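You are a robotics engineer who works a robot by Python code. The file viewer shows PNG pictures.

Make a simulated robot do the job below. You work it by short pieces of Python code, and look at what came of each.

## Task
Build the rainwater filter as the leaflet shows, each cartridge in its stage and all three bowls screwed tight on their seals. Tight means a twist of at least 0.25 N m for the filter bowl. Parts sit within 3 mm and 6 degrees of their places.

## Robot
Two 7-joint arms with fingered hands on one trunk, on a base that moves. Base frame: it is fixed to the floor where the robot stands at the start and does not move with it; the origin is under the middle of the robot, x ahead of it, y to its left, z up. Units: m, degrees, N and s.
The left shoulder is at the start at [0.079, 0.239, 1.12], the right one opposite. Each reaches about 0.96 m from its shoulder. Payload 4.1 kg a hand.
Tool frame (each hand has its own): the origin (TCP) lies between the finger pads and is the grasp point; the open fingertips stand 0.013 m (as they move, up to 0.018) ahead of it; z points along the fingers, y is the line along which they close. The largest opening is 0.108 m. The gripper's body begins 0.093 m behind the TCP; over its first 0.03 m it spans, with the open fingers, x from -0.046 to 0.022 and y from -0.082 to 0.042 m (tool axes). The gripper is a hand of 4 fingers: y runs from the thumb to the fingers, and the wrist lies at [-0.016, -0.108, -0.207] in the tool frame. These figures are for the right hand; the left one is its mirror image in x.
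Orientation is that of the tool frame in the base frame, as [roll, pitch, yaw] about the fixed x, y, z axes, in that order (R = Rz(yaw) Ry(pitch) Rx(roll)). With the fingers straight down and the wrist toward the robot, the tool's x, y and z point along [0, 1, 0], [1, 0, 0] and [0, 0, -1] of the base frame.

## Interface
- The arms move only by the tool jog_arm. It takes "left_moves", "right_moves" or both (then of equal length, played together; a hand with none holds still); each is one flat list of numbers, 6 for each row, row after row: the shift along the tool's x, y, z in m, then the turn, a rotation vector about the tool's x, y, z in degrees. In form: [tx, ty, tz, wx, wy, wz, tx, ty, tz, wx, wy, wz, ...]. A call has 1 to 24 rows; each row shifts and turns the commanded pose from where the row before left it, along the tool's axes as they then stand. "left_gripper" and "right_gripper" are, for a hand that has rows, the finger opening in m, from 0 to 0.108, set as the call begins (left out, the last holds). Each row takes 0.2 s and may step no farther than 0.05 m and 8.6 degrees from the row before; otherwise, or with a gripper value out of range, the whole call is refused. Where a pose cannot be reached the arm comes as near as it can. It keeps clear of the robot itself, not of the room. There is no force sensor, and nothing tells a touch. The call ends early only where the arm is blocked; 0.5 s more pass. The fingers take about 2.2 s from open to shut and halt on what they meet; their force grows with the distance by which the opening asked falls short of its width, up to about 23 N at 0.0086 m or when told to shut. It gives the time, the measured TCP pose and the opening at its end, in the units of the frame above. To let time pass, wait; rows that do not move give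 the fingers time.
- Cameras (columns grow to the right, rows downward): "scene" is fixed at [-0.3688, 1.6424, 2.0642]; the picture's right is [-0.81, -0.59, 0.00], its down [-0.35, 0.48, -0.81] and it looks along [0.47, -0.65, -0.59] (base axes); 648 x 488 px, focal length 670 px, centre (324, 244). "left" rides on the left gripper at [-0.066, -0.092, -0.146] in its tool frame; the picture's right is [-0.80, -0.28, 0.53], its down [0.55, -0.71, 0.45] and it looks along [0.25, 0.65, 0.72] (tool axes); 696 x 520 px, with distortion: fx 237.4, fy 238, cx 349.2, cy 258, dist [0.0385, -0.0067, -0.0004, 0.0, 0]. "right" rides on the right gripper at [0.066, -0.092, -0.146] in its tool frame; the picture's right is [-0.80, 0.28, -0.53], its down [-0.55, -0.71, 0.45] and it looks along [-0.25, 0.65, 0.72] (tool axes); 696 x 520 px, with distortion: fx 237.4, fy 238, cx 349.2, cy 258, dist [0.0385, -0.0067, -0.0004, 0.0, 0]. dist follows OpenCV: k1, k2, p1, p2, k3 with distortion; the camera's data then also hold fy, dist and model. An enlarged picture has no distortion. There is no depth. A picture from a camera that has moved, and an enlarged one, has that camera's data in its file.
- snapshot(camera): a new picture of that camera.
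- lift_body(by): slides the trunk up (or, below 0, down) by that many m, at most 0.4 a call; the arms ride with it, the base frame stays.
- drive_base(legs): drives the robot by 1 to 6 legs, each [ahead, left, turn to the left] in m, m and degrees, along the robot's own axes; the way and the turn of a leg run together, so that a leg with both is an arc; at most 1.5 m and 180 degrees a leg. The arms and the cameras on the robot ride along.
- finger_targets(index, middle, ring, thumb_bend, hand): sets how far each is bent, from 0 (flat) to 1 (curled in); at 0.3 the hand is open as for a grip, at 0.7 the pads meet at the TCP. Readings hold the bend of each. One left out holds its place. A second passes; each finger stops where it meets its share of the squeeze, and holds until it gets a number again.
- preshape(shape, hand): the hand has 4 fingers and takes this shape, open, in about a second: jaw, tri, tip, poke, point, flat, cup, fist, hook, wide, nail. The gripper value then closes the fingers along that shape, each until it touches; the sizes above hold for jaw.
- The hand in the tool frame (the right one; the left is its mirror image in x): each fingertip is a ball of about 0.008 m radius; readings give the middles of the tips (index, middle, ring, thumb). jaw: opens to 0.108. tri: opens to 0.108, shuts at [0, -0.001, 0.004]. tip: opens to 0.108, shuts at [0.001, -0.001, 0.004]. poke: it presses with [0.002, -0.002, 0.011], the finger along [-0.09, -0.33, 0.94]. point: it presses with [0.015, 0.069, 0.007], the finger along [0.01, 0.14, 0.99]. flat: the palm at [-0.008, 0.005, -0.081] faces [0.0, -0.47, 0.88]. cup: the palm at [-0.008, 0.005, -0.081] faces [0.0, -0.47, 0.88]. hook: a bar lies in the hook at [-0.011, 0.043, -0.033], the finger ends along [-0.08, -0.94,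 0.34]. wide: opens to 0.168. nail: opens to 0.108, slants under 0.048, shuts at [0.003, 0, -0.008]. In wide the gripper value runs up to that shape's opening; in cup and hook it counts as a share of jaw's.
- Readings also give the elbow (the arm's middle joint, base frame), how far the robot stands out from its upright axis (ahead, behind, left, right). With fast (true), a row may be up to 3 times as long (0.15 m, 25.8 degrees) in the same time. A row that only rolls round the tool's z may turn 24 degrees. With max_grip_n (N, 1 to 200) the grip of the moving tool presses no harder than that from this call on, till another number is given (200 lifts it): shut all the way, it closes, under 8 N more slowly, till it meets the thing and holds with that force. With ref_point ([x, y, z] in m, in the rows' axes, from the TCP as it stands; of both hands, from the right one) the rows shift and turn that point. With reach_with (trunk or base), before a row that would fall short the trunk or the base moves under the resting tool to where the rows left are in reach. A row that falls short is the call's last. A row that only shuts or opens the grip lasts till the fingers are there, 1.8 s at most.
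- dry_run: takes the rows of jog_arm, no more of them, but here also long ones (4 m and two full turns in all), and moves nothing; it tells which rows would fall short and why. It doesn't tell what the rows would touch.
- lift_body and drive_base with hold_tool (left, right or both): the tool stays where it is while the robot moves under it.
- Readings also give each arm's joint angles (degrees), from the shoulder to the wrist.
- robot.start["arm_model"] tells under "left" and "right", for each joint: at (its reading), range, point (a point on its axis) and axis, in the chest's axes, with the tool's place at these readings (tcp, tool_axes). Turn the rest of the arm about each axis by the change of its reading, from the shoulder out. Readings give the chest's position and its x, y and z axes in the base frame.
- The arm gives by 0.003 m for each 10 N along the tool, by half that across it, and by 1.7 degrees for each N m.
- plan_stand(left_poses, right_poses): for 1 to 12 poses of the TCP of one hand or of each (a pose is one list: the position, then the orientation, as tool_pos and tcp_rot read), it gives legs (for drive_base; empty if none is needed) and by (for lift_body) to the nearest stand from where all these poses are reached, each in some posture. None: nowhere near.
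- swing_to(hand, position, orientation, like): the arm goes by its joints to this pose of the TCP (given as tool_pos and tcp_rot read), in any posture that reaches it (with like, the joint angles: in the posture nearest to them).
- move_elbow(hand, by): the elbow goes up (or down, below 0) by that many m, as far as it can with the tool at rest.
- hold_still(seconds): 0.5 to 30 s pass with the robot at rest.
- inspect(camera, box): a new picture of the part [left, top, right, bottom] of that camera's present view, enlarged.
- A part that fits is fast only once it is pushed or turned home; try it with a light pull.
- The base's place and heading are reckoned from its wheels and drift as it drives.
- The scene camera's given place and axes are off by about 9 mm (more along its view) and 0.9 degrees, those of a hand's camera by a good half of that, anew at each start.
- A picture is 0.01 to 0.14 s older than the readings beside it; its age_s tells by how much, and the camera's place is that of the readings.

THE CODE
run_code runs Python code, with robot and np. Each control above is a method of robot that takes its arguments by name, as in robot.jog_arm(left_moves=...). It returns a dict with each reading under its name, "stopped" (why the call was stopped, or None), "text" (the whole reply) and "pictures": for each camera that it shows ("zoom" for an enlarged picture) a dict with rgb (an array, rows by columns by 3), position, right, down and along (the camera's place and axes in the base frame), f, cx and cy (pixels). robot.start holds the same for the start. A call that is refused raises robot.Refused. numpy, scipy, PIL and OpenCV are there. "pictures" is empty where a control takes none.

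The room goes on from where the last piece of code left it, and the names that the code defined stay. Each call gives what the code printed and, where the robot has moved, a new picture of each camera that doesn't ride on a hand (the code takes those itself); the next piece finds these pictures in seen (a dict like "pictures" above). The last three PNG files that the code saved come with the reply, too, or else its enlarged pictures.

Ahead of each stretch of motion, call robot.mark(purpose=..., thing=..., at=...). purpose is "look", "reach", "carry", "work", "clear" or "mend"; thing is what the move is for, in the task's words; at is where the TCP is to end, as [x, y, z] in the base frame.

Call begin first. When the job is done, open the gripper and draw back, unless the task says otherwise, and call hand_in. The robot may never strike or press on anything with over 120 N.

Request:
begin()

```text
The code runs in /workdir/runs/start0.
time_s: 0.0
left_tool_pos: [0.5077, 0.4448, 1.1052]
left_tcp_rot: [-179.9, 0.0, 90.1]
left_grip_width: 0.1078
left_shape: jaw
left_bend: [0.3, 0.3, 0.3, 0.3]
left_fingertips: [[-0.0092, 0.0613, 0.0043], [0.01, 0.061, 0.0039], [0.028, 0.0622, 0.0005], [0.0074, -0.0607, 0.0017]]
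left_joint angles: [23.5, 84.3, 13.7, 128.4, 82.7, -94.5, 43.0]
left_elbow: [0.164, 0.6136, 1.1109]
right_tool_pos: [0.6833, -0.0647, 1.1604]
right_tcp_rot: [-179.9, -0.1, 89.9]
right_grip_width: 0.1077
right_shape: jaw
right_bend: [0.3, 0.3, 0.3, 0.3]
right_fingertips: [[0.009, 0.0609, 0.0039], [-0.0109, 0.0627, 0.0043], [-0.0281, 0.0621, -0.0005], [-0.007, -0.0609, 0.0017]]
right_joint angles: [97.3, 44.9, -53.0, 79.5, -110.9, 94.8, -128.8]
right_elbow: [0.4387, -0.3616, 1.2465]
trunk travel left (down, up): [-0.625, 0.315]
robot x, y, heading: [0.0004, -0.0011, -0.0]
stands out: [0.765, 0.289, 0.692, 0.441]
chest position: [0.0038, 0.0025, 1.1178]
chest axes: [[1.0, 0.0, -0.0038], [0.0, 1.0, -0.0014], [0.0038, 0.0014, 1.0]]
at 0 s; pictures: scene
```

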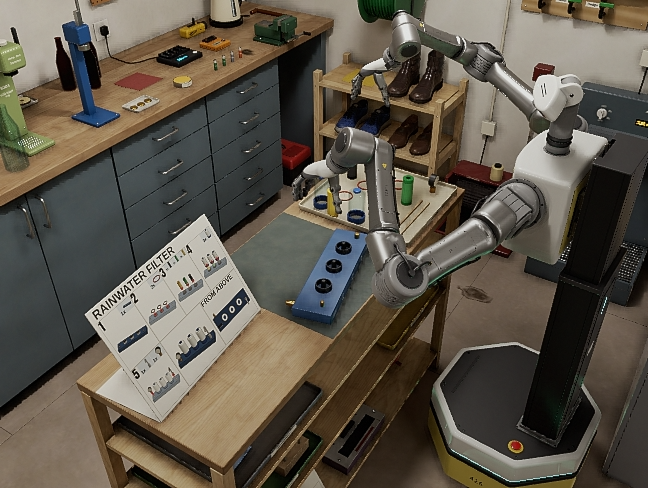

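```python
from PIL import Image
import json
print(robot.start.keys())
print(json.dumps(robot.start["arm_model"],default=str))
def save(p,n):
    Image.fromarray(np.asarray(p['rgb']).astype(np.uint8)).save(n)
r=robot.inspect(camera="scene",box=[80,205,270,425]); save(r['pictures']['zoom'],'a.png'); print({k:v for k,v in r['pictures']['zoom'].items() if k!='rgb'}, r['pictures']['zoom']['rgb'].shape)
r=robot.inspect(camera="scene",box=[280,150,470,260]); save(r['pictures']['zoom'],'b.png')
r=robot.inspect(camera="scene",box=[270,215,400,335]); save(r['pictures']['zoom'],'c.png')
```

```text
dict_keys(['stopped', 'text', 'time_s', 'left_tool_pos', 'left_tcp_rot', 'left_grip_width', 'left_shape', 'left_bend', 'left_fingertips', 'left_joint angles', 'left_elbow', 'right_tool_pos', 'right_tcp_rot', 'right_grip_width', 'right_shape', 'right_bend', 'right_fingertips', 'right_joint angles', 'right_elbow', 'trunk travel left (down, up)', 'robot x, y, heading', 'stands out', 'chest position', 'chest axes', 'pictures', 'arm_model'])
{"left": {"at": [23.49, 84.33, 13.68, 128.43, 82.69, -94.52, 42.97], "range": [[-66.0, 170.0], [-23.0, 147.0], [-147.0, 147.0], [2.0, 144.0], [-164.0, 164.0], [-115.0, 115.0], [-172.0, 172.0]], "point": [[0.0657, 0.164, 0.0008], [0.0744, 0.2371, 0.0027], [0.0922, 0.3503, -0.0049], [0.1591, 0.6118, -0.004], [0.2348, 0.5625, 0.0592], [0.3895, 0.4574, 0.1994], [0.4229, 0.4575, 0.1557]], "axis": [[0.0011, -0.9549, -0.2969], [0.9157, -0.1184, 0.3842], [-0.1551, -0.9857, 0.0661], [0.5768, -0.1447, -0.8039], [-0.5319, 0.6805, -0.5041], [-0.5415, -0.7309, -0.4153], [-0.6071, -0.0017, 0.7946]], "slides": [false, false, false, false, false, false, false], "tcp": [0.4991, 0.4417, -0.0068], "tool_axes": [[-0.0001, 1.0, 0.002], [1.0, 0.0001, 0.0066], [0.0066, 0.002,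 -1.0]]}, "right": {"at": [97.29, 44.89, -53.01, 79.48, -110.94, 94.78, -128.82], "range": [[-66.0, 170.0], [-23.0, 147.0], [-147.0, 147.0], [2.0, 144.0], [-164.0, 164.0], [-115.0, 115.0], [-172.0, 172.0]], "point": [[0.0657, -0.1673, 0.0003], [0.0872, -0.2337, 0.0237], [0.188, -0.2809, 0.0521], [0.4322, -0.3639, 0.1313], [0.5049, -0.2997, 0.1839], [0.5645, -0.0846, 0.2535], [0.5979, -0.0845, 0.2097]], "axis": [[-0.0011, -0.9558, 0.2941], [0.1305, -0.2918, -0.9476], [0.8773, -0.4113, 0.2474], [-0.3822, -0.2866, 0.8785], [0.4457, 0.7756, 0.4469], [-0.6195, 0.6276, -0.4715], [0.6069, 0.0019, -0.7948]], "slides": [false, false, false, false, false, false, false], "tcp": [0.6741, -0.068, 0.0472], "tool_axes": [[-0.0003, 1.0, 0.0021], [1.0, 0.0003, 0.0063], [0.0063, 0.0021, -1.0]]}}
{'position': array([-0.3688,  1.6424,  2.0642]), 'right': array([-0.8086, -0.5884,  0.    ]), 'down': array([-0.3475,  0.4776, -0.807 ]), 'along': array([ 0.4748, -0.6525, -0.5906]), 'f': 1487.0, 'cx': 654.5, 'cy': 86.5, 'age_s': 0.117} (488, 648, 3)
at 0 s; pictures: a.png, b.png, c.png
```

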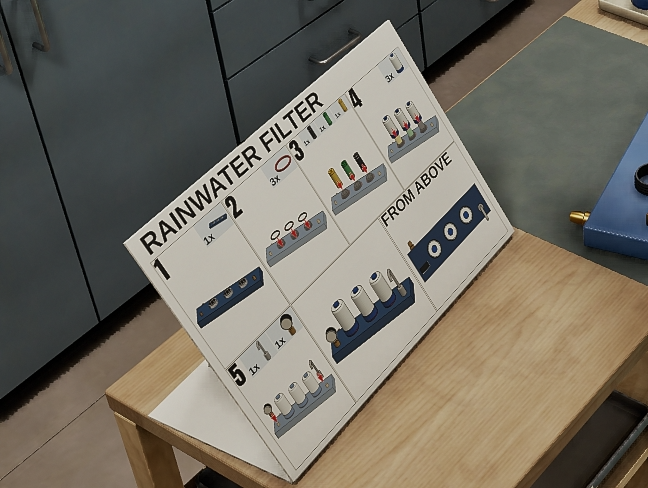

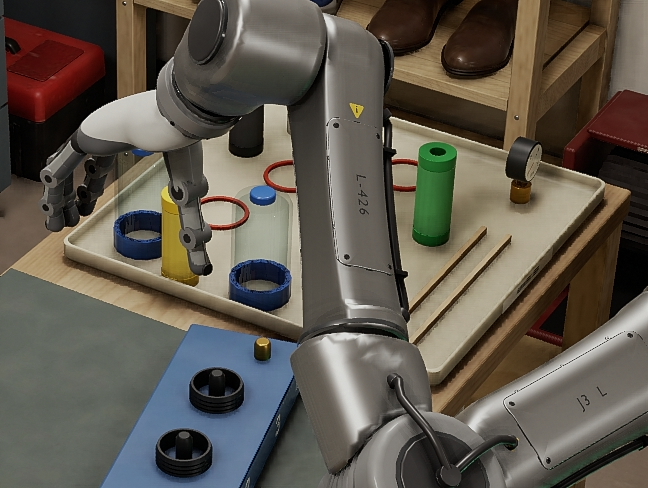

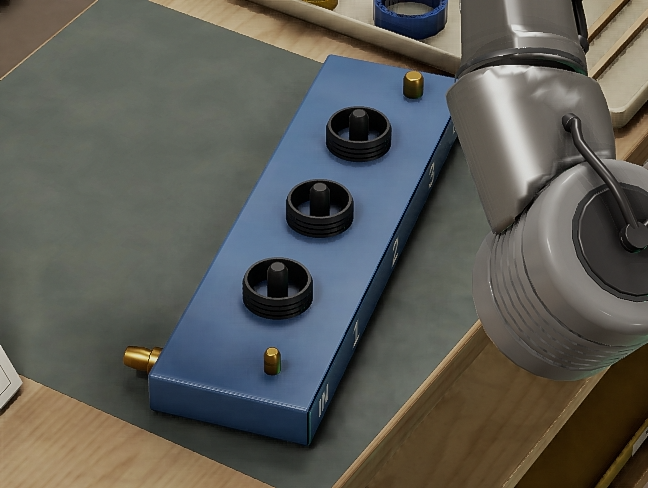

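```python
def zoom(cam,box,n):
    r=robot.inspect(camera=cam,box=box); p=r['pictures']['zoom']; save(p,n); return p
zoom("scene",[115,255,195,315],'a.png')
zoom("scene",[160,215,240,290],'b.png')
zoom("scene",[165,270,260,380],'c.png')
```

```text
at 0 s; pictures: a.png, b.png, c.png
```

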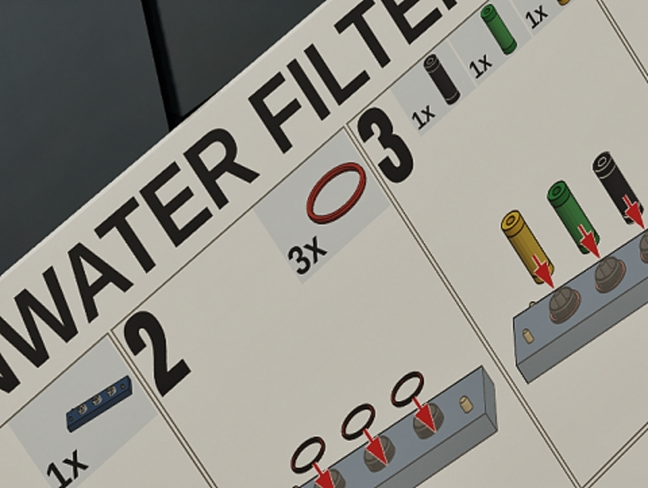

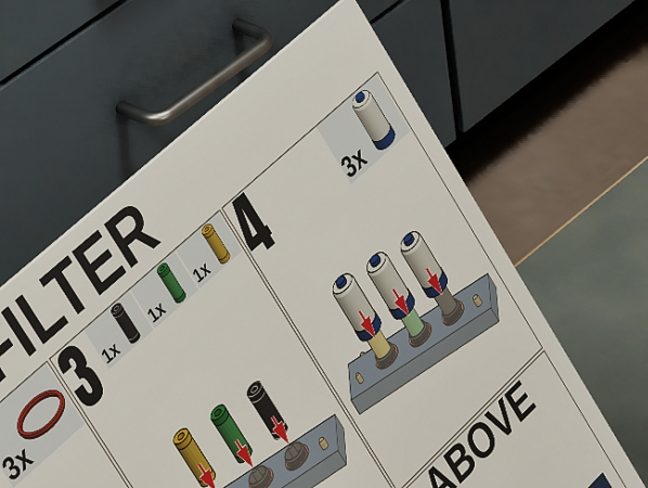

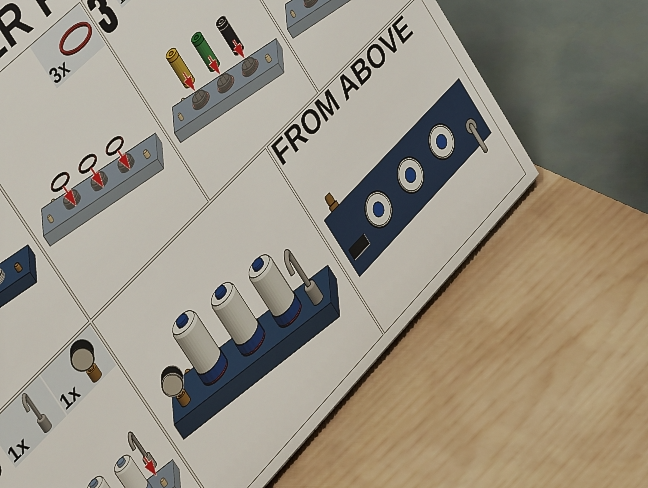

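```python
zoom("scene",[120,335,210,420],'a.png')
pl=robot.snapshot(camera="left")['pictures']['left']; save(pl,'b.png')
pr=robot.snapshot(camera="right")['pictures']['right']; save(pr,'c.png')
print({k:v for k,v in pl.items() if k!='rgb'})
print({k:v for k,v in pr.items() if k!='rgb'})
```

```text
{'position': array([0.4154, 0.3794, 1.2508]), 'right': array([-0.2834, -0.7983, -0.5314]), 'down': array([-0.7069,  0.5483, -0.4466]), 'along': array([ 0.6479,  0.2491, -0.7198]), 'f': 237.4, 'cx': 349.2, 'cy': 258.0, 'fy': 238.0, 'dist': array([ 0.0385, -0.0067, -0.0004,  0.    ,  0.    ]), 'model': 'radial', 'age_s': 0.122}
{'position': array([0.5915, 0.0019, 1.306 ]), 'right': array([ 0.2837, -0.7971,  0.5331]), 'down': array([-0.7058, -0.5499, -0.4465]), 'along': array([ 0.6491, -0.2496, -0.7186]), 'f': 237.4, 'cx': 349.2, 'cy': 258.0, 'fy': 238.0, 'dist': array([ 0.0385, -0.0067, -0.0004,  0.    ,  0.    ]), 'model': 'radial', 'age_s': 0.105}
at 0 s; pictures: a.png, b.png, c.png
```

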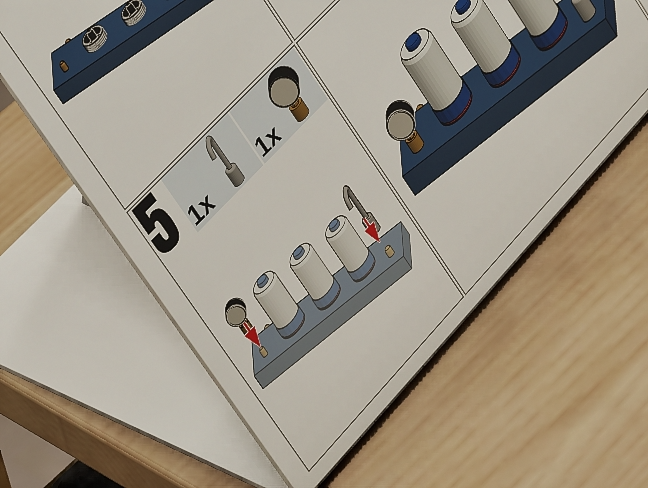

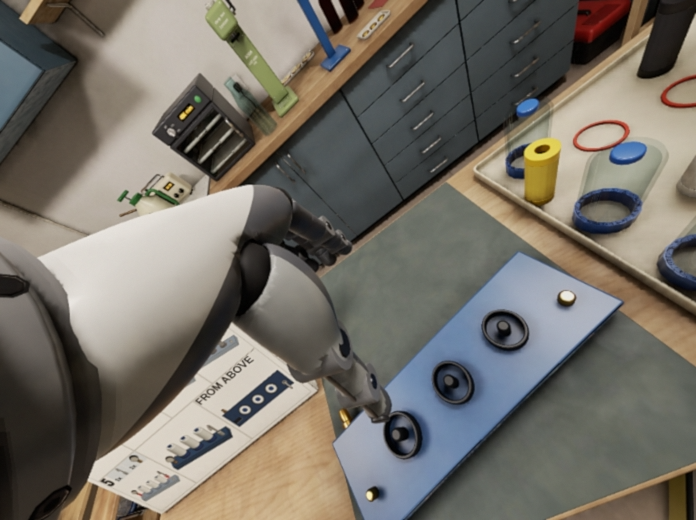

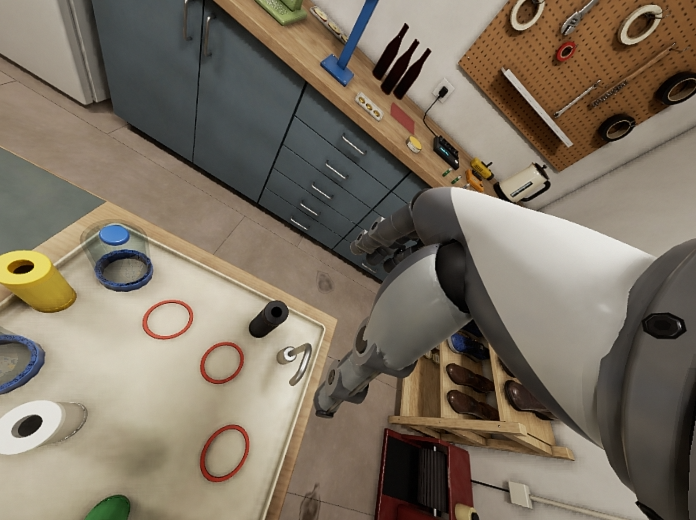

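```python
zr1=zoom("right",[0,200,350,520],'a.png')
zl1=zoom("left",[450,0,696,320],'b.png')
zl2=zoom("left",[320,230,640,520],'c.png')
for p in (zr1,zl1,zl2): print({k:v for k,v in p.items() if k!='rgb'}, p['rgb'].shape)
```

```text
{'position': array([0.5915, 0.0019, 1.306 ]), 'right': array([ 0.2837, -0.7971,  0.5331]), 'down': array([-0.7058, -0.5499, -0.4465]), 'along': array([ 0.6491, -0.2496, -0.7186]), 'f': 395.3, 'cx': 569.1, 'cy': 96.0, 'age_s': 0.105} (517, 696, 3)
{'position': array([0.4154, 0.3794, 1.2508]), 'right': array([-0.2834, -0.7983, -0.5314]), 'down': array([-0.7069,  0.5483, -0.4466]), 'along': array([ 0.6479,  0.2491, -0.7198]), 'f': 397.4, 'cx': 123.9, 'cy': 414.5, 'age_s': 0.122} (517, 696, 3)
{'position': array([0.4154, 0.3794, 1.2508]), 'right': array([-0.2834, -0.7983, -0.5314]), 'down': array([-0.7069,  0.5483, -0.4466]), 'along': array([ 0.6479,  0.2491, -0.7198]), 'f': 437.4, 'cx': 117.3, 'cy': 51.3, 'age_s': 0.122} (517, 696, 3)
at 0 s; pictures: a.png, b.png, c.png
```

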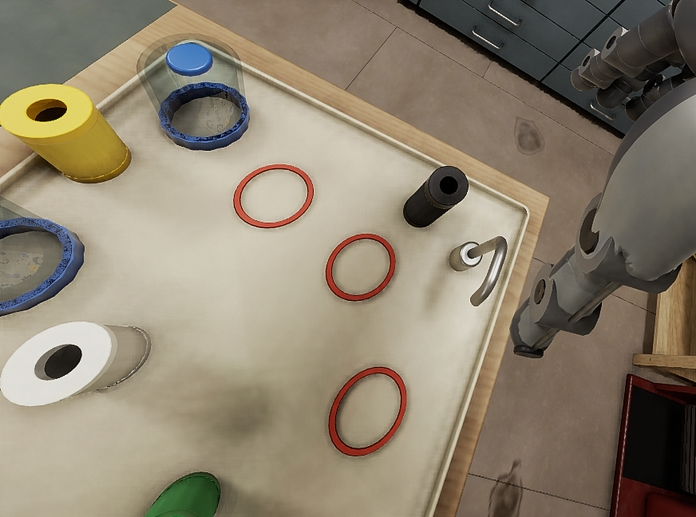

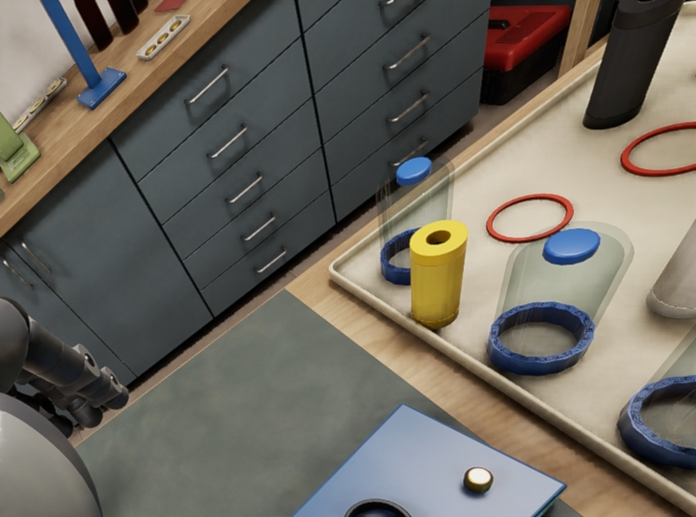

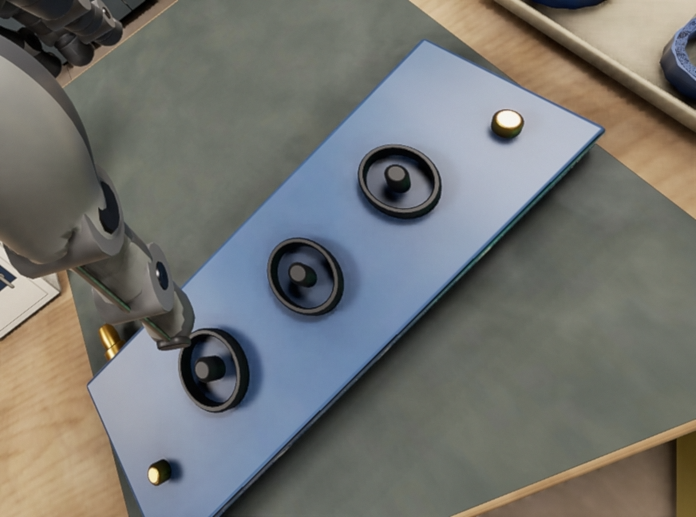

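```python
import cv2
from scipy.spatial.transform import Rotation as Rot
from scipy.optimize import least_squares
def camR(p): return np.stack([p['right'],p['down'],p['along']],1)
def ray(p,u,v):
    f=p['f']; fy=p.get('fy',f)
    if p.get('dist') is not None:
        K=np.array([[f,0,p['cx']],[0,fy,p['cy']],[0,0,1.]])
        x,y=cv2.undistortPoints(np.array([[[u,v]]],float),K,np.array(p['dist'],float))[0,0]
    else: x,y=(u-p['cx'])/f,(v-p['cy'])/fy
    d=camR(p)@np.array([x,y,1.]); return np.array(p['position'],float),d/np.linalg.norm(d)
def proj(p,X):
    X=np.atleast_2d(X); c=(X-p['position'])@camR(p); x=c[:,0]/c[:,2]; y=c[:,1]/c[:,2]
    if p.get('dist') is not None:
        k1,k2,p1,p2,k3=p['dist']; r2=x*x+y*y; s=1+k1*r2+k2*r2**2+k3*r2**3
        x,y=x*s+2*p1*x*y+p2*(r2+2*x*x), y*s+p1*(r2+2*y*y)+2*p2*x*y
    return np.stack([x*p['f']+p['cx'],y*p.get('fy',p['f'])+p['cy']],1)
def onz(p,u,v,z):
    o,d=ray(p,u,v); return o+d*(z-o[2])/d[2]
def tri(obs):
    A=np.zeros((3,3));b=np.zeros(3);rs=[]
    for p,u,v in obs:
        o,d=ray(p,u,v); M=np.eye(3)-np.outer(d,d); A+=M;b+=M@o; rs.append((o,M))
    X=np.linalg.solve(A,b); return X,[round(float(np.linalg.norm(M@(X-o)))*1000,1) for o,M in rs]
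np.set_printoptions(precision=4,suppress=True)
zoom("scene",[165,262,213,302],'a.png')
zoom("scene",[205,285,255,335],'b.png')
zoom("scene",[170,320,222,372],'c.png')
```

```text
at 0 s; pictures: a.png, b.png, c.png
```

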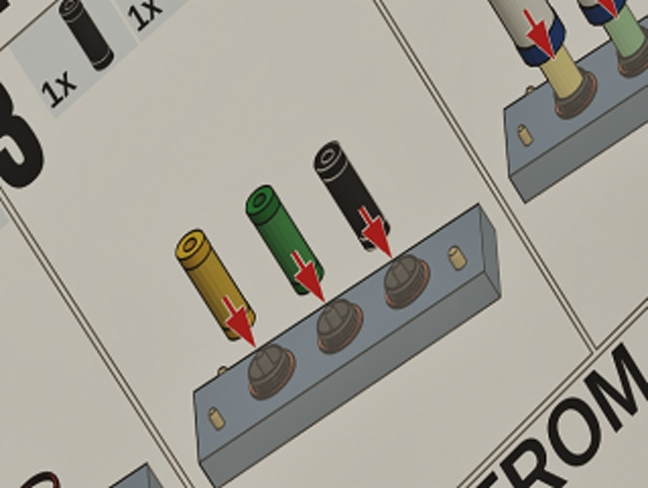

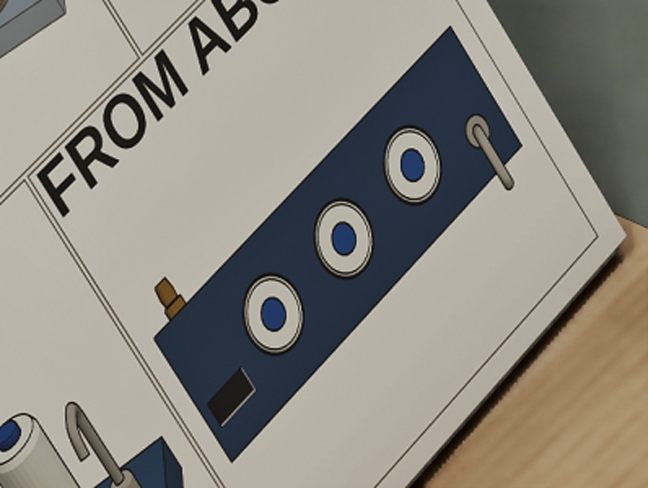

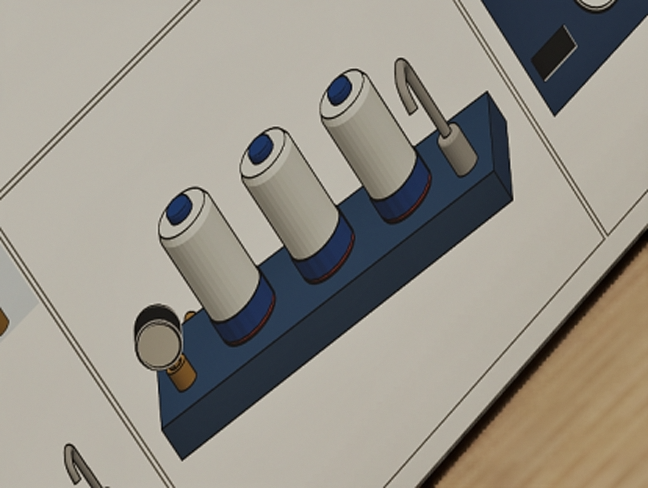

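```python
S0=robot.snapshot(camera="scene")['pictures']['scene']
s_m1=zoom("scene",[285,262,365,322],'a.png')
s_m2=zoom("scene",[305,222,385,282],'b.png')
s_t1=zoom("scene",[295,165,385,233],'c.png')
for p in (s_m1,s_m2,s_t1): print(p['f'],p['cx'],p['cy'])
```

```text
5430.1 315.9 -144.8
5430.1 153.9 179.2
4811.0 209.2 566.9
at 0 s; pictures: a.png, b.png, c.png
```

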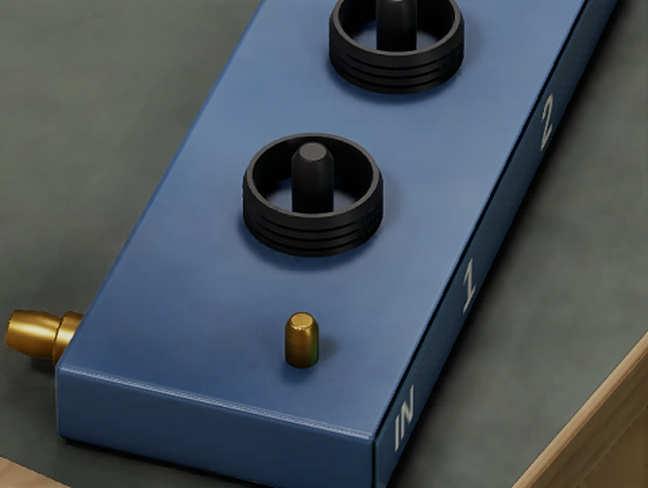

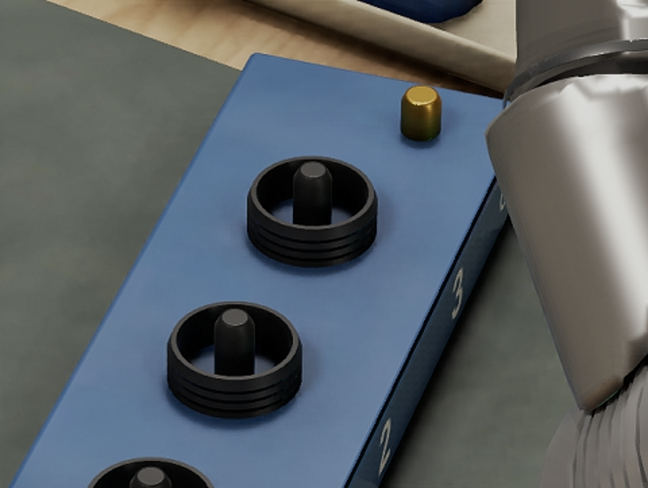

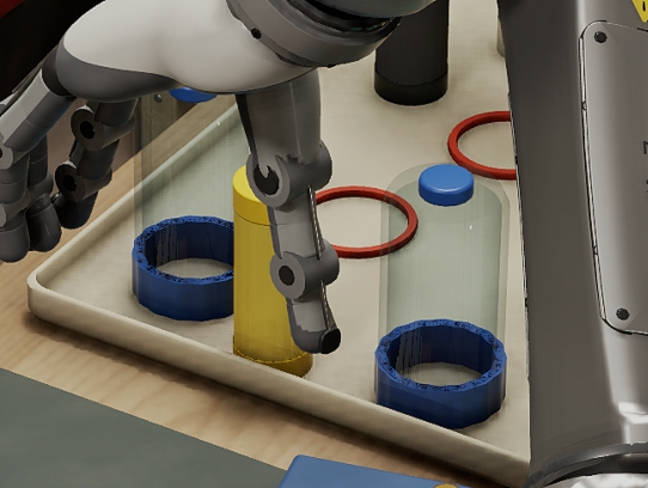

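```python
l_m1=zoom("left",[325,385,475,515],'a.png')
l_m2=zoom("left",[460,245,630,372],'b.png')
s_t2=zoom("scene",[380,165,470,233],'c.png')
for p in (l_m1,l_m2,s_t2): print(p['f'],p['cx'],p['cy'])
```

```text
992.0 139.9 -519.9
982.7 -437.7 53.1
4811.0 -400.8 566.9
at 0 s; pictures: a.png, b.png, c.png
```

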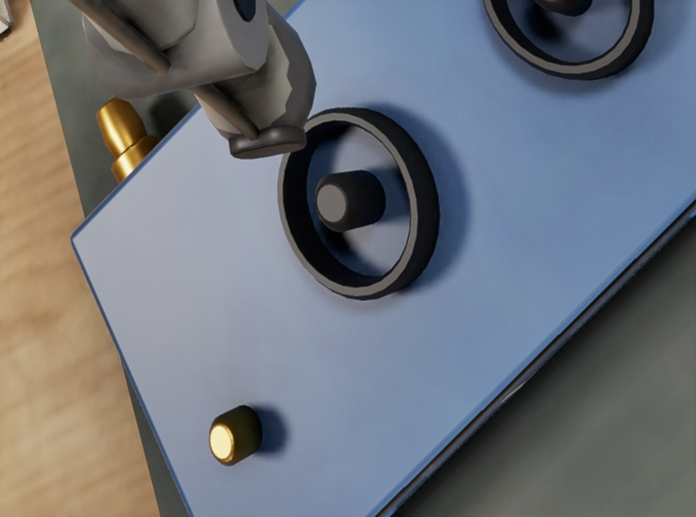

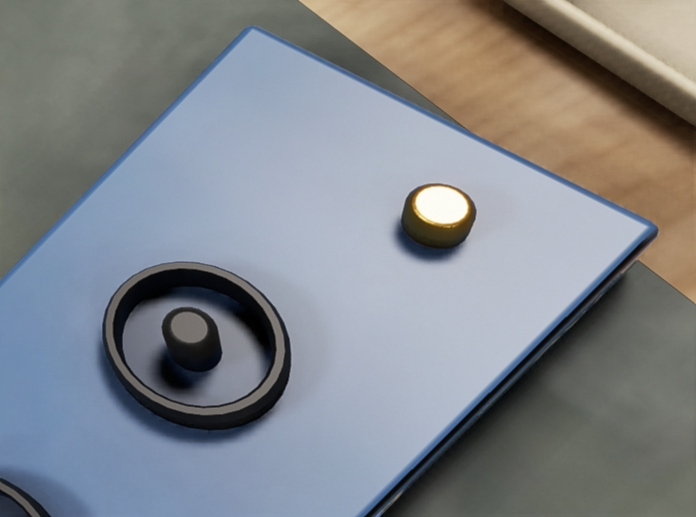

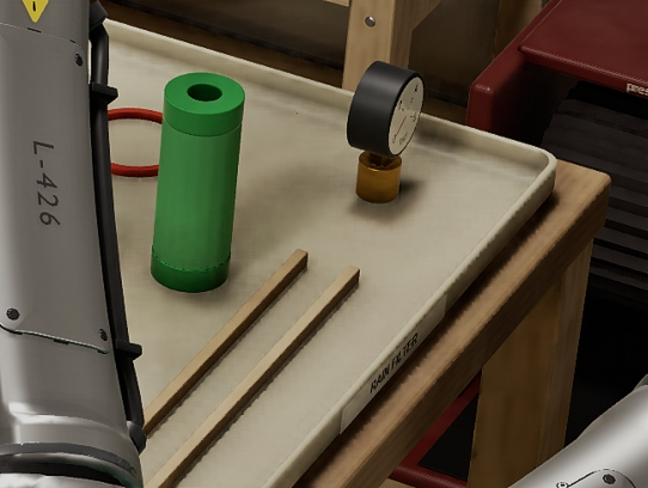

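```python
pts={
'gpeg':[(s_m1,302,319),(l_m1,221,441)],
'sp1':[(s_m1,313,152),(l_m1,332,202)],
'sp3':[(s_m2,313,170),(l_m2,188,326)],
'tpeg':[(s_m2,421,95),(l_m2,441,204)],
'cBL':[(s_m1,57,366),(l_m1,72,238)],
'cBR':[(s_m2,252,54),(l_m2,250,27)],
'neck1':[(s_m1,313,175),(l_m1,350,203)],
'neck3':[(s_m2,313,193),(l_m2,196,338)],
'bowlB_btn':[(s_t1,446,179),(zl1,571,243),],
'yel_top':[(zr1,47,110),(zl1,439,238),],
'bowlA_btn':[(zr1,189,57),(zl1,414,169),],
'ringA':[(zr1,273,195),(zl1,530,218),],
}
for k,o in pts.items(): print(k,*tri(o))
r_a=zoom("right",[130,285,320,427],'a.png')
r_b=zoom("right",[0,210,200,360],'b.png')
r_c=zoom("right",[150,390,320,517],'c.png')
```

```text
gpeg [0.4031 0.581  0.9182] [5.0, 5.0]
sp1 [0.4423 0.5208 0.9281] [5.3, 5.3]
sp3 [0.4934 0.353  0.9324] [5.4, 5.4]
tpeg [0.4933 0.2844 0.9266] [5.2, 5.2]
cBL [0.4642 0.63   0.9001] [5.7, 5.7]
cBR [0.571  0.2783 0.9072] [6.6, 6.6]
neck1 [0.4417 0.5203 0.918 ] [6.1, 6.1]
neck3 [0.4926 0.3527 0.9224] [6.1, 6.1]
bowlB_btn [0.5608 0.1863 1.0026] [5.8, 5.8]
yel_top [0.6473 0.1872 0.9608] [4.6, 4.6]
bowlA_btn [0.711  0.1576 0.9763] [4.6, 4.6]
ringA [0.6792 0.0741 0.8698] [4.8, 4.8]
at 0 s; pictures: a.png, b.png, c.png
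```

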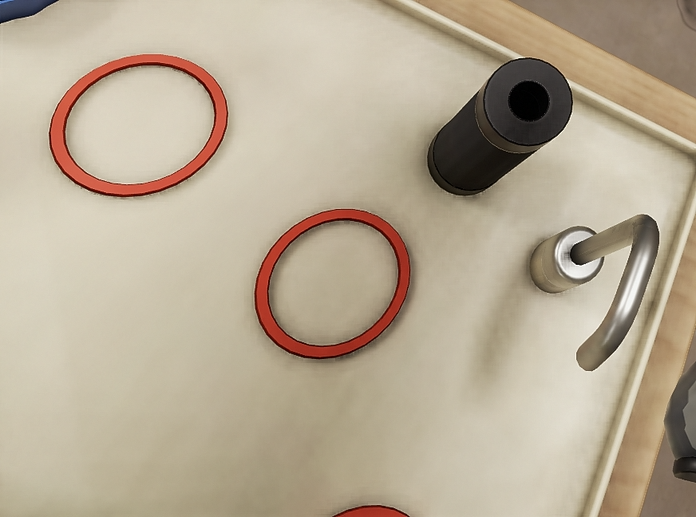

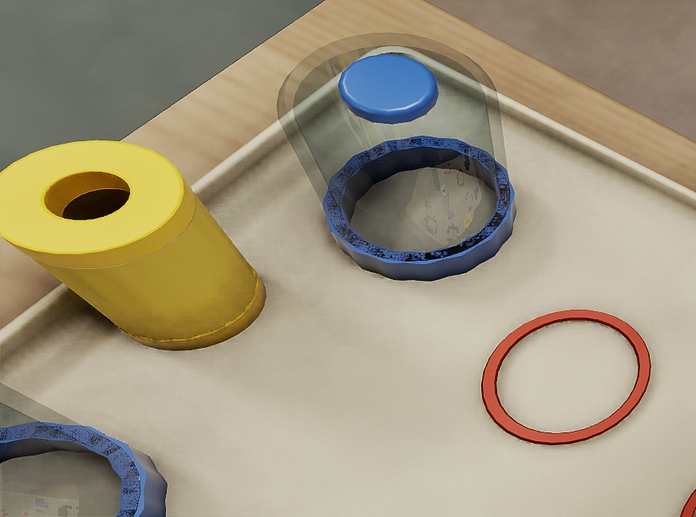

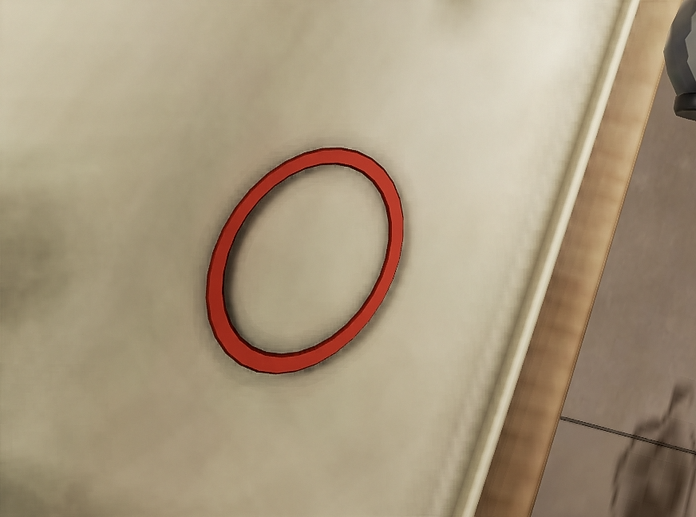

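```python
for n,(u,v) in dict(tblFL=(214,478),tblFR=(464,190),tblBL=(77,385)).items(): print(n,onz(S0,u,v,0.865))
for n,(p,u,v,z) in dict(ringA=(r_a,139,124,.873),ringB=(r_a,333,283,.873),ringC=(r_c,305,260,.873),black=(r_a,529,101,.962),tap=(r_a,578,255,.90),white=(zr1,58,361,.962),green=(s_t2,204,93,.962),greenb=(s_t2,190,270,.87),gauge=(s_t2,378,190,.87),bowlA=(r_b,420,215,.875),bowlB=(zl1,541,342,.875),bowlC=(zl1,680,425,.875),yel=(r_b,88,196,.962)).items(): print(n,onz(p,u,v,z))
s_r=zoom("scene",[332,185,362,207],'a.png')
zoom("left",[320,350,410,440],'b.png')
zoom("left",[280,200,370,290],'c.png')
```

```text
tblFL [0.2996 1.1073 0.865 ]
tblFR [ 0.3931 -0.2145  0.865 ]
tblBL [0.7347 1.1136 0.865 ]
ringA [0.6828 0.075  0.873 ]
ringB [ 0.6621 -0.0226  0.873 ]
ringC [ 0.5728 -0.0888  0.873 ]
black [ 0.7329 -0.0441  0.962 ]
tap [ 0.7081 -0.1052  0.9   ]
white [0.553 0.085 0.962]
green [ 0.5097 -0.0257  0.962 ]
greenb [ 0.5077 -0.0231  0.87  ]
gauge [ 0.4716 -0.1355  0.87  ]
bowlA [0.7119 0.1599 0.875 ]
bowlB [0.566 0.163 0.875]
bowlC [0.4747 0.162  0.875 ]
yel [0.651  0.1891 0.962 ]
at 0 s; pictures: a.png, b.png, c.png
```

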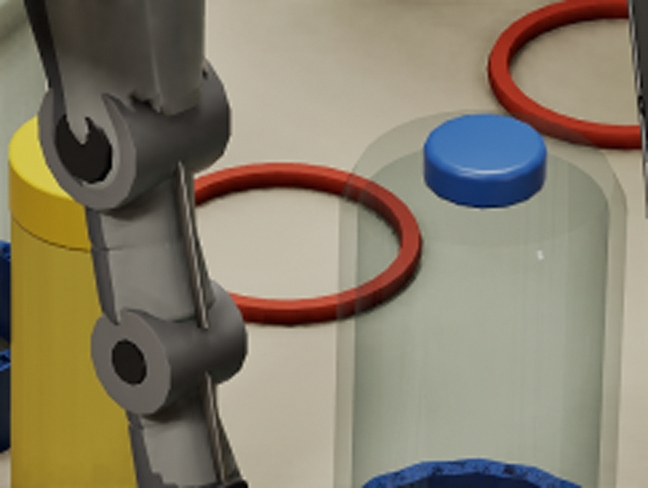

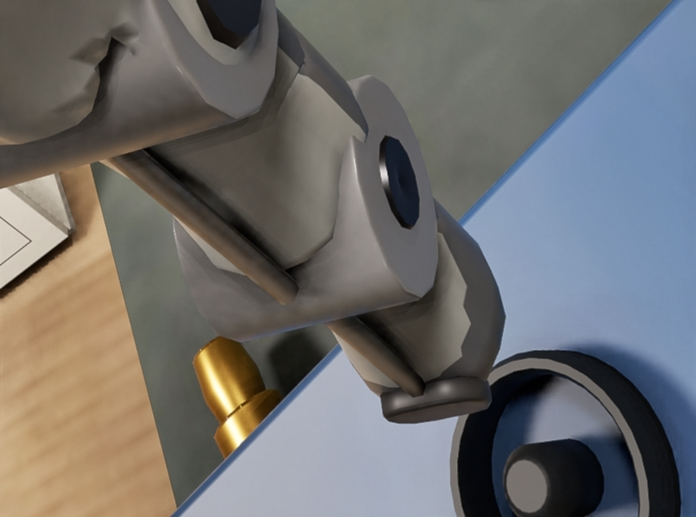

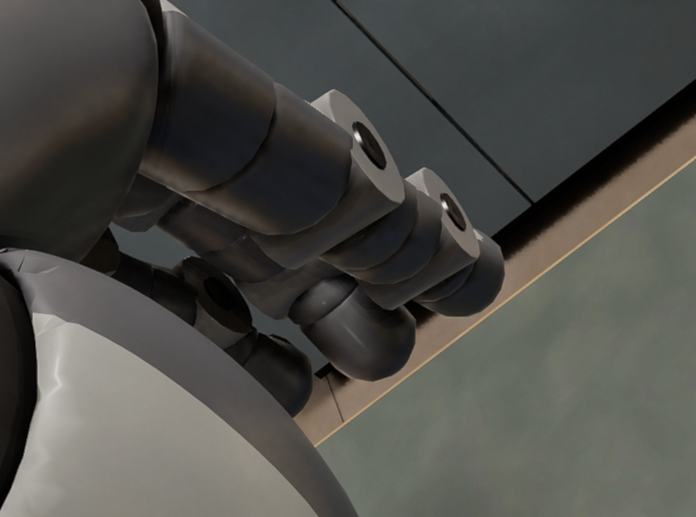

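```python
print('socket',tri([(S0,488,128),(pr,519,494)]))
print('rack post top',tri([(S0,437,108),(pr,393,420)]))
R0=np.array([[0,1,0],[1,0,0],[0,0,-1.]])
def Rphi(phi): return Rot.from_euler('z',phi,degrees=True).as_matrix()@R0
def rpy2R(a): return Rot.from_euler('xyz',a,degrees=True).as_matrix()
def R2rpy(R): return Rot.from_matrix(R).as_euler('xyz',degrees=True)
AM=robot.start['arm_model']
def fk(hand,q,chest=None,cax=None):
    m=AM[hand]; T=np.eye(4); pts=[]
    for i in range(7):
        a=np.array(m['axis'][i]);a/=np.linalg.norm(a);p=np.array(m['point'][i])
        pts.append(T[:3,:3]@p+T[:3,3])
        Ri=Rot.from_rotvec(a*np.radians(q[i]-m['at'][i])).as_matrix(); Ti=np.eye(4);Ti[:3,:3]=Ri;Ti[:3,3]=p-Ri@p; T=T@Ti
    pos=T[:3,:3]@np.array(m['tcp'])+T[:3,3]; R=T[:3,:3]@np.array(m['tool_axes']).T
    c=np.array(robot.start['chest position']) if chest is None else np.array(chest)
    A=np.array(robot.start['chest axes']).T if cax is None else np.array(cax).T
    return c+A@pos,A@R,[c+A@p for p in pts]
print(fk('left',AM['left']['at'])[:2])
def ik(hand,pos,R,q0,chest=None,wj=0.0005):
    lo,hi=np.array(AM[hand]['range']).T
    q0=np.clip(q0,lo+2.1,hi-2.1)
    def res(q):
        p,Rq,_=fk(hand,q,chest)
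        return np.r_[(p-pos)*100,Rot.from_matrix(Rq@R.T).as_rotvec()*20,(q-q0)*wj]
    s=least_squares(res,q0,bounds=(lo+2,hi-2)); return s.x,np.linalg.norm(s.fun[:3])*10,np.degrees(np.linalg.norm(s.fun[3:6])/20)
for name,P in dict(s1=(0.442,0.521,1.02),s3=(0.493,0.353,1.02)).items():
  for sgn in (1,-1):
    q=np.array(AM['left']['at'],float)
    for phi in range(0,200,20):
        q,e,ea=ik('left',np.array(P),Rphi(sgn*phi),q)
        print(name,sgn*phi,np.round(q),round(e,1),round(ea,1),np.round(fk('left',q)[2][3],2))
        if e>3 or ea>2: break
```

```text
socket (array([ 0.7554, -1.2824,  0.5574]), [5.9, 5.9])
rack post top (array([ 0.5926, -0.2107,  1.102 ]), [63.3, 63.3])
(array([0.5029, 0.4442, 1.1085]), array([[-0.0001,  1.    ,  0.0028],
       [ 1.    ,  0.0001,  0.0006],
       [ 0.0006,  0.0028, -1.    ]]))
s1 0 [ -1.  68.  36. 132.  75. -99.  27.] 0.0 0.0 [0.09 0.6  0.99]
s1 20 [   0.   70.   31.  136.   64. -104.   49.] 0.0 0.0 [0.1  0.61 1.  ]
s1 40 [   4.   73.   22.  138.   58. -113.   70.] 0.0 0.0 [0.11 0.61 1.02]
s1 60 [   5.   87.   12.  138.   63. -113.   98.] 0.0 0.0 [0.11 0.62 1.11]
s1 80 [  21.   99.  -10.  136.   74. -113.  124.] 0.0 0.0 [0.13 0.61 1.19]
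s1 100 [  80.  102.  -75.  133.   84. -113.  146.] 0.0 0.0 [0.16 0.6  1.24]
s1 120 [ 111.   97. -108.  126.   96. -113.  163.] 0.0 0.0 [0.18 0.58 1.28]
s1 140 [ 137.   85. -145.  115.  112. -102.  170.] 5.1 3.1 [0.21 0.53 1.35]
s1 0 [ -1.  68.  36. 132.  75. -99.  27.] 0.0 0.0 [0.09 0.6  0.99]
s1 -20 [  2.  67.  39. 126.  87. -99.   7.] 0.0 0.0 [0.1  0.6  0.99]
s1 -40 [   6.   67.   38.  118.   98. -103.  -12.] 0.0 0.0 [0.12 0.6  0.99]
s1 -60 [  12.   67.   35.  111.  107. -110.  -29.] 0.0 0.0 [0.15 0.6  1.  ]
s1 -80 [  16.   72.   27.  103.  117. -113.  -47.] 0.0 0.0 [0.16 0.6  1.03]
s1 -100 [  21.   82.   11.   97.  127. -113.  -68.] 0.0 0.0 [0.16 0.61 1.09]
s1 -120 [  37.   92.  -18.   94.  135. -113.  -91.] 0.0 0.0 [0.17 0.61 1.16]
s1 -140 [  75.   96.  -66.   94.  138. -113. -115.] 0.0 0.0 [0.19 0.59 1.23]
s1 -160 [ 103.   93. -101.   97.  134. -113. -135.] 0.0 0.0 [0.21 0.57 1.27]
s1 -180 [ 113.   91. -114.  103.  128. -113. -152.] 0.0 0.0 [0.22 0.56 1.29]
s3 0 [  29.   59.    5.  142.   65. -113.   51.] 3.6 1.0 [0.25 0.55 0.98]
s3 0 [  29.   59.    5.  142.   65. -113.   51.] 3.6 1.0 [0.25 0.55 0.98]
at 0 s; pictures: none, as the robot has not moved
```

```python
c0=np.array(robot.start['chest position'])
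def ikc(hand,pos,R,q0,chest):
    lo,hi=np.array(AM[hand]['range']).T; mid=(lo+hi)/2; hf=(hi-lo)/2
    q0=np.clip(q0,lo+2.1,hi-2.1)
    def res(q):
        p,Rq,_=fk(hand,q,chest)
        return np.r_[(p-pos)*300,Rot.from_matrix(Rq@R.T).as_rotvec()*60,(q-q0)*0.001,0.1*((q-mid)/hf)**4]
    s=least_squares(res,q0,bounds=(lo+2,hi-2),max_nfev=40); q=s.x
    return q,np.linalg.norm(s.fun[:3])/0.3,np.min(np.minimum(q-lo,hi-q))
for dz in (0.15,0.22,0.3):
    ch=c0+[0,0,dz]; print('dz',dz)
    for name,P,phi in [('ringA',(0.683,0.075,0.88),-19),('ringC',(0.573,-0.089,0.88),-30),('black',(0.733,-0.044,0.95),-30),('tap',(0.708,-0.105,0.89),-20),('gauge',(0.472,-0.135,0.91),-20),('s3r',(0.493,0.353,0.91),-20),('s3c',(0.493,0.353,1.08),-20),('tp',(0.493,0.284,0.93),17),('gp',(0.403,0.581,0.95),17),('bC',(0.475,0.162,0.98),0)]:
        q,e,mg=ikc('left',np.array(P),Rphi(phi),np.array([10,60,20,110,80,-70,10.]),ch); print('  ',name,np.round(q),round(e,1),round(mg))
    for name,P in dict(s1=(0.442,0.521,1.01),s3=(0.493,0.353,1.01)).items():
        out={}
        for sgn in (1,-1):
            q=np.array([10,60,20,110,80,-70,30.])
            for phi in range(0,200,30):
                q,e,mg=ikc('left',np.array(P),Rphi(sgn*phi),q,ch); out[sgn*phi]=(round(e),round(mg),round(q[5]))
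        print('  ',name,sorted(out.items()))
```

```text
dz 0.15
   ringA [ 41.  27. -48.  97.  25. -72.  42.] 0.0 43
   ringC [ 48.  19. -68. 104.  21. -76.  57.] 0.0 39
   black [ 59.  19. -56.  82.  38. -68.  37.] 0.0 42
   tap [ 58.  11. -64.  76.  27. -67.  55.] 0.0 34
   gauge [ 54.  14. -80. 115.  17. -95.  83.] 0.0 20
   s3r [ -1.  50. -10. 132.  41. -73.  18.] 0.0 12
   s3c [ 11.  73.  -2. 141.  65. -78.  34.] 0.0 3
   tp [  12.   45.  -33.  138.   11. -100.   67.] 0.0 6
   gp [-22.  50.  23. 128.  42. -76.  27.] 0.0 16
   bC [  20.   26.  -37.  142.    8. -113.   52.] 6.0 2
   s1 [(-180, (0, 10, -105)), (-150, (0, 10, -105)), (-120, (0, 16, -99)), (-90, (0, 25, -90)), (-60, (0, 32, -79)), (-30, (0, 21, -71)), (0, (0, 12, -73)), (30, (0, 8, -83)), (60, (0, 7, -95)), (90, (0, 8, -107)), (120, (0, 2, -110)), (150, (14, 2, -82)), (180, (26, 2, -88))]
   s3 [(-180, (0, 15, -100)), (-150, (0, 17, -98)), (-120, (0, 24, -91)), (-90, (0, 27, -78)), (-60, (0, 17, -61)), (-30, (0, 8, -67)), (0, (0, 2, -86)), (30, (0, 2, -112)), (60, (0, 2, -113)), (90, (0, 3, -109)), (120, (11, 2, -69)), (150, (17, 2, -76)), (180, (28, 2, -83))]
dz 0.22
   ringA [ 37.  25. -51.  89.  21. -63.  41.] 0.0 48
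   ringC [ 37.  13. -64.  95.  13. -70.  48.] 0.0 36
   black [ 54.  16. -56.  76.  33. -61.  35.] 0.0 39
   tap [ 53.   7. -63.  66.  21. -60.  53.] 0.0 30
   gauge [ 32.   5. -70. 105.  -1. -89.  62.] 0.0 26
   s3r [ -4.  43. -12. 124.  35. -68.  11.] 0.0 20
   s3c [  5.  63.  -5. 139.  54. -77.  28.] 0.0 5
   tp [  4.  34. -30. 129.   1. -91.  57.] 0.0 15
   gp [-21.  42.  18. 122.  35. -71.  22.] 0.0 22
   bC [ 18.  36. -48. 137.   6. -99.  62.] 0.0 7
   s1 [(-180, (0, 12, -103)), (-150, (0, 14, -101)), (-120, (0, 19, -96)), (-90, (0, 29, -86)), (-60, (0, 35, -74)), (-30, (0, 24, -65)), (0, (0, 16, -70)), (30, (0, 13, -84)), (60, (0, 13, -101)), (90, (0, 6, -109)), (120, (0, 2, -110)), (150, (28, 2, -113)), (180, (22, 2, -80))]
   s3 [(-180, (0, 18, -97)), (-150, (0, 21, -94)), (-120, (0, 31, -84)), (-90, (0, 30, -68)), (-60, (0, 19, -51)), (-30, (0, 12, -61)), (0, (0, 7, -82)), (30, (0, 7, -101)), (60, (0, 3, -112)), (90, (0, 3, -110)), (120, (26, 2, -113)), (150, (17, 2, -71)), (180, (24, 2, -76))]
dz 0.3
   ringA [ 31.  15. -44.  76.  14. -55.  31.] 0.0 38
   ringC [ 31.   9. -62.  83.   6. -59.  44.] 0.0 32
   black [ 50.  11. -57.  65.  29. -52.  32.] 0.0 34
   tap [ 49.  -0. -63.  50.  17. -48.  50.] 0.0 23
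   gauge [ 20.   0. -64.  93. -11. -76.  53.] 0.0 23
   s3r [ -6.  36. -14. 114.  31. -60.   3.] 0.0 30
   s3c [  0.  53.  -9. 133.  43. -74.  20.] 0.0 11
   tp [ -3.  25. -27. 118.  -7. -78.  51.] 0.0 26
   gp [-19.  35.  14. 113.  29. -63.  16.] 0.0 31
   bC [  7.  29. -45. 127.  -4. -87.  54.] 0.0 17
   s1 [(-180, (0, 17, -98)), (-150, (0, 19, -96)), (-120, (0, 23, -92)), (-90, (0, 34, -81)), (-60, (0, 40, -63)), (-30, (0, 30, -55)), (0, (0, 23, -64)), (30, (0, 21, -79)), (60, (0, 18, -97)), (90, (0, 7, -108)), (120, (0, 10, -105)), (150, (0, 12, -103)), (180, (0, 13, -102))]
   s3 [(-180, (0, 22, -93)), (-150, (0, 26, -89)), (-120, (0, 36, -79)), (-90, (0, 35, -62)), (-60, (0, 25, -45)), (-30, (0, 19, -56)), (0, (0, 16, -75)), (30, (0, 18, -94)), (60, (0, 9, -106)), (90, (0, 7, -108)), (120, (0, 3, -112)), (150, (7, 2, -113)), (180, (0, 4, -107))]
at 0 s; pictures: none, as the robot has not moved
```

```python
import pickle
from scipy.spatial.transform import Slerp
LAST=dict(robot.start)
VIEWS=[('scene',S0,'t0'),('left',pl,'t0'),('right',pr,'t0')]
def meas(hand,r=None):
    r=r or LAST
    return np.array(r[hand+'_tool_pos']),rpy2R(r[hand+'_tcp_rot'])
CMD={h:meas(h) for h in ('left','right')}
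def rep(r,hands=('left',)):
    global LAST
    LAST=r
    for h in hands:
        p,R=meas(h,r); d=(p-CMD[h][0])*1000; a=np.degrees(Rot.from_matrix(R@CMD[h][1].T).as_rotvec())
        print(f"t={r['time_s']} {h} pos",p,'rot',r[h+'_tcp_rot'],'w',r[h+'_grip_width'],'| err mm',np.round(d,1),'deg',np.round(a,2),'| q',r[h+'_joint angles'],'stopped',r['stopped'])
    return r
def dense(start,wps,blend=0.03):
    P=[start[0]]+[np.array(w[0],float) for w in wps]; Rs=[start[1]]+[w[1] for w in wps]
    n=len(P); sl=Slerp(np.arange(n),Rot.from_matrix(np.array(Rs)))
    def lin(s):
        i=min(int(s),n-2); return P[i]+(P[i+1]-P[i])*(s-i)
    L=[max(np.linalg.norm(P[i+1]-P[i]),1e-9) for i in range(n-1)]
    pts=[];ss=[];s0=0.
    for i in range(1,n):
        if i<n-1:
            b=blend[i-1] if isinstance(blend,(list,tuple)) else blend
            a1=min(b/L[i-1],0.5 if i>1 else 0.9);a2=min(b/L[i],0.5 if i<n-2 else 0.9)
            for s in np.linspace(s0,i-a1,60): pts.append(lin(s));ss.append(s)
            A,B,C=lin(i-a1),P[i],lin(i+a2)
            for t in np.linspace(0,1,60):
                pts.append((1-t)**2*A+2*t*(1-t)*B+t*t*C); ss.append((1-t)**2*(i-a1)+2*t*(1-t)*i+t*t*(i+a2))
            s0=i+a2
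        else:
            for s in np.linspace(s0,i,60): pts.append(lin(s));ss.append(s)
    return np.array(pts),np.clip(np.array(ss),0,n-1),sl
def plan(start,wps,step=0.04,astep=7.,blend=0.03,n=None,ease=True):
    pts,ss,sl=dense(start,wps,blend); Rs=sl(ss)
    dc=np.maximum(np.linalg.norm(np.diff(pts,axis=0),axis=1)/step,np.degrees((Rs[1:]*Rs[:-1].inv()).magnitude())/astep)+1e-12
    c=np.r_[0,np.cumsum(dc)]; tot=c[-1]
    def prof(m):
        k=np.arange(m)+0.5
        return np.minimum(1,np.minimum(k,m-k)/2.0+0.1) if ease else np.ones(m)
    m=1
    while prof(m).sum()<tot-1e-6 and not (m>=1 and tot<0.35): m+=1
    if n is not None: m=max(m,n)
    w=prof(m); cs=np.cumsum(w)/w.sum()*tot
    return [(np.array([np.interp(x,c,pts[:,j]) for j in range(3)]),sl(float(np.interp(x,c,ss))).as_matrix()) for x in cs]
def torows(start,poses):
    rows=[];p,R=start
    for p2,R2 in poses:
        rows+=list(R.T@(p2-p))+list(np.degrees(Rot.from_matrix(R.T@R2).as_rotvec())); p,R=p2,R2
    return [float(round(x,6)) for x in rows]
def play(poses,hand='left',grip=None,quiet=False,**kw):
    r=None
    for i in range(0,len(poses),24):
        ch=poses[i:i+24]; a={hand+'_moves':torows(CMD[hand],ch)}
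        if grip is not None and i==0: a[hand+'_gripper']=float(grip)
        r=robot.jog_arm(**a,**kw); CMD[hand]=ch[-1]
        if r['stopped']: print('STOPPED',r['stopped'],r['text']); break
    global LAST; LAST=r
    if not quiet: rep(r,(hand,))
    return r
def go(wps,hand='left',grip=None,step=0.04,astep=7.,blend=0.03,n=None,ease=True,**kw):
    return play(plan(CMD[hand],wps,step,astep,blend,n,ease),hand,grip,**kw)
def snap(cam,tag):
    p=robot.snapshot(camera=cam)['pictures'][cam]; VIEWS.append((cam,p,tag)); return p
robot.mark(purpose="reach",thing="first seal ring (trunk up to working height)",at=[0.683,0.075,0.88])
r=robot.lift_body(by=0.27,hold_tool="both"); print(r['text'])
rep(r,('left','right'))
```

```text
time_s: 4.4
left_tool_pos: [0.5065, 0.445, 1.1045]
left_tcp_rot: [-179.9, 0.1, 90.1]
left_grip_width: 0.1078
left_shape: jaw
left_bend: [0.3, 0.3, 0.3, 0.3]
left_fingertips: [[-0.0092, 0.0613, 0.0043], [0.01, 0.061, 0.0039], [0.028, 0.0622, 0.0005], [0.0074, -0.0607, 0.0017]]
left_joint angles: [-2.0, 62.5, 0.0, 131.8, 45.4, -76.5, 36.8]
left_elbow: [0.0862, 0.5789, 1.2097]
right_tool_pos: [0.6835, -0.0643, 1.1598]
right_tcp_rot: [-179.9, 0.0, 89.9]
right_grip_width: 0.1077
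right_shape: jaw
right_bend: [0.3, 0.3, 0.3, 0.3]
right_fingertips: [[0.009, 0.0609, 0.0039], [-0.0109, 0.0627, 0.0043], [-0.0281, 0.0621, -0.0005], [-0.007, -0.0609, 0.0017]]
right_joint angles: [75.8, 42.7, -62.8, 92.3, -127.9, 79.1, -115.2]
right_elbow: [0.4405, -0.3887, 1.3745]
trunk travel left (down, up): [-0.895, 0.045]
robot x, y, heading: [0.0004, -0.0011, -0.0]
stands out: [0.765, 0.289, 0.666, 0.461]
chest position: [0.0061, 0.0015, 1.3858]
chest axes: [[1.0, 0.0, -0.0036], [0.0, 1.0, -0.0013], [0.0036, 0.0013, 1.0]]
t=4.4 left pos [0.5065 0.445  1.1045] rot [-179.9, 0.1, 90.1] w 0.1078 | err mm [-1.2  0.2 -0.7] deg [-0.1 -0.  -0. ] | q [-2.0, 62.5, 0.0, 131.8, 45.4, -76.5, 36.8] stopped None
t=4.4 right pos [ 0.6835 -0.0643  1.1598] rot [-179.9, 0.0, 89.9] w 0.1077 | err mm [ 0.2  0.4 -0.6] deg [-0.1  0.  -0. ] | q [75.8, 42.7, -62.8, 92.3, -127.9, 79.1, -115.2] stopped None
at 4 s; pictures: scene
```

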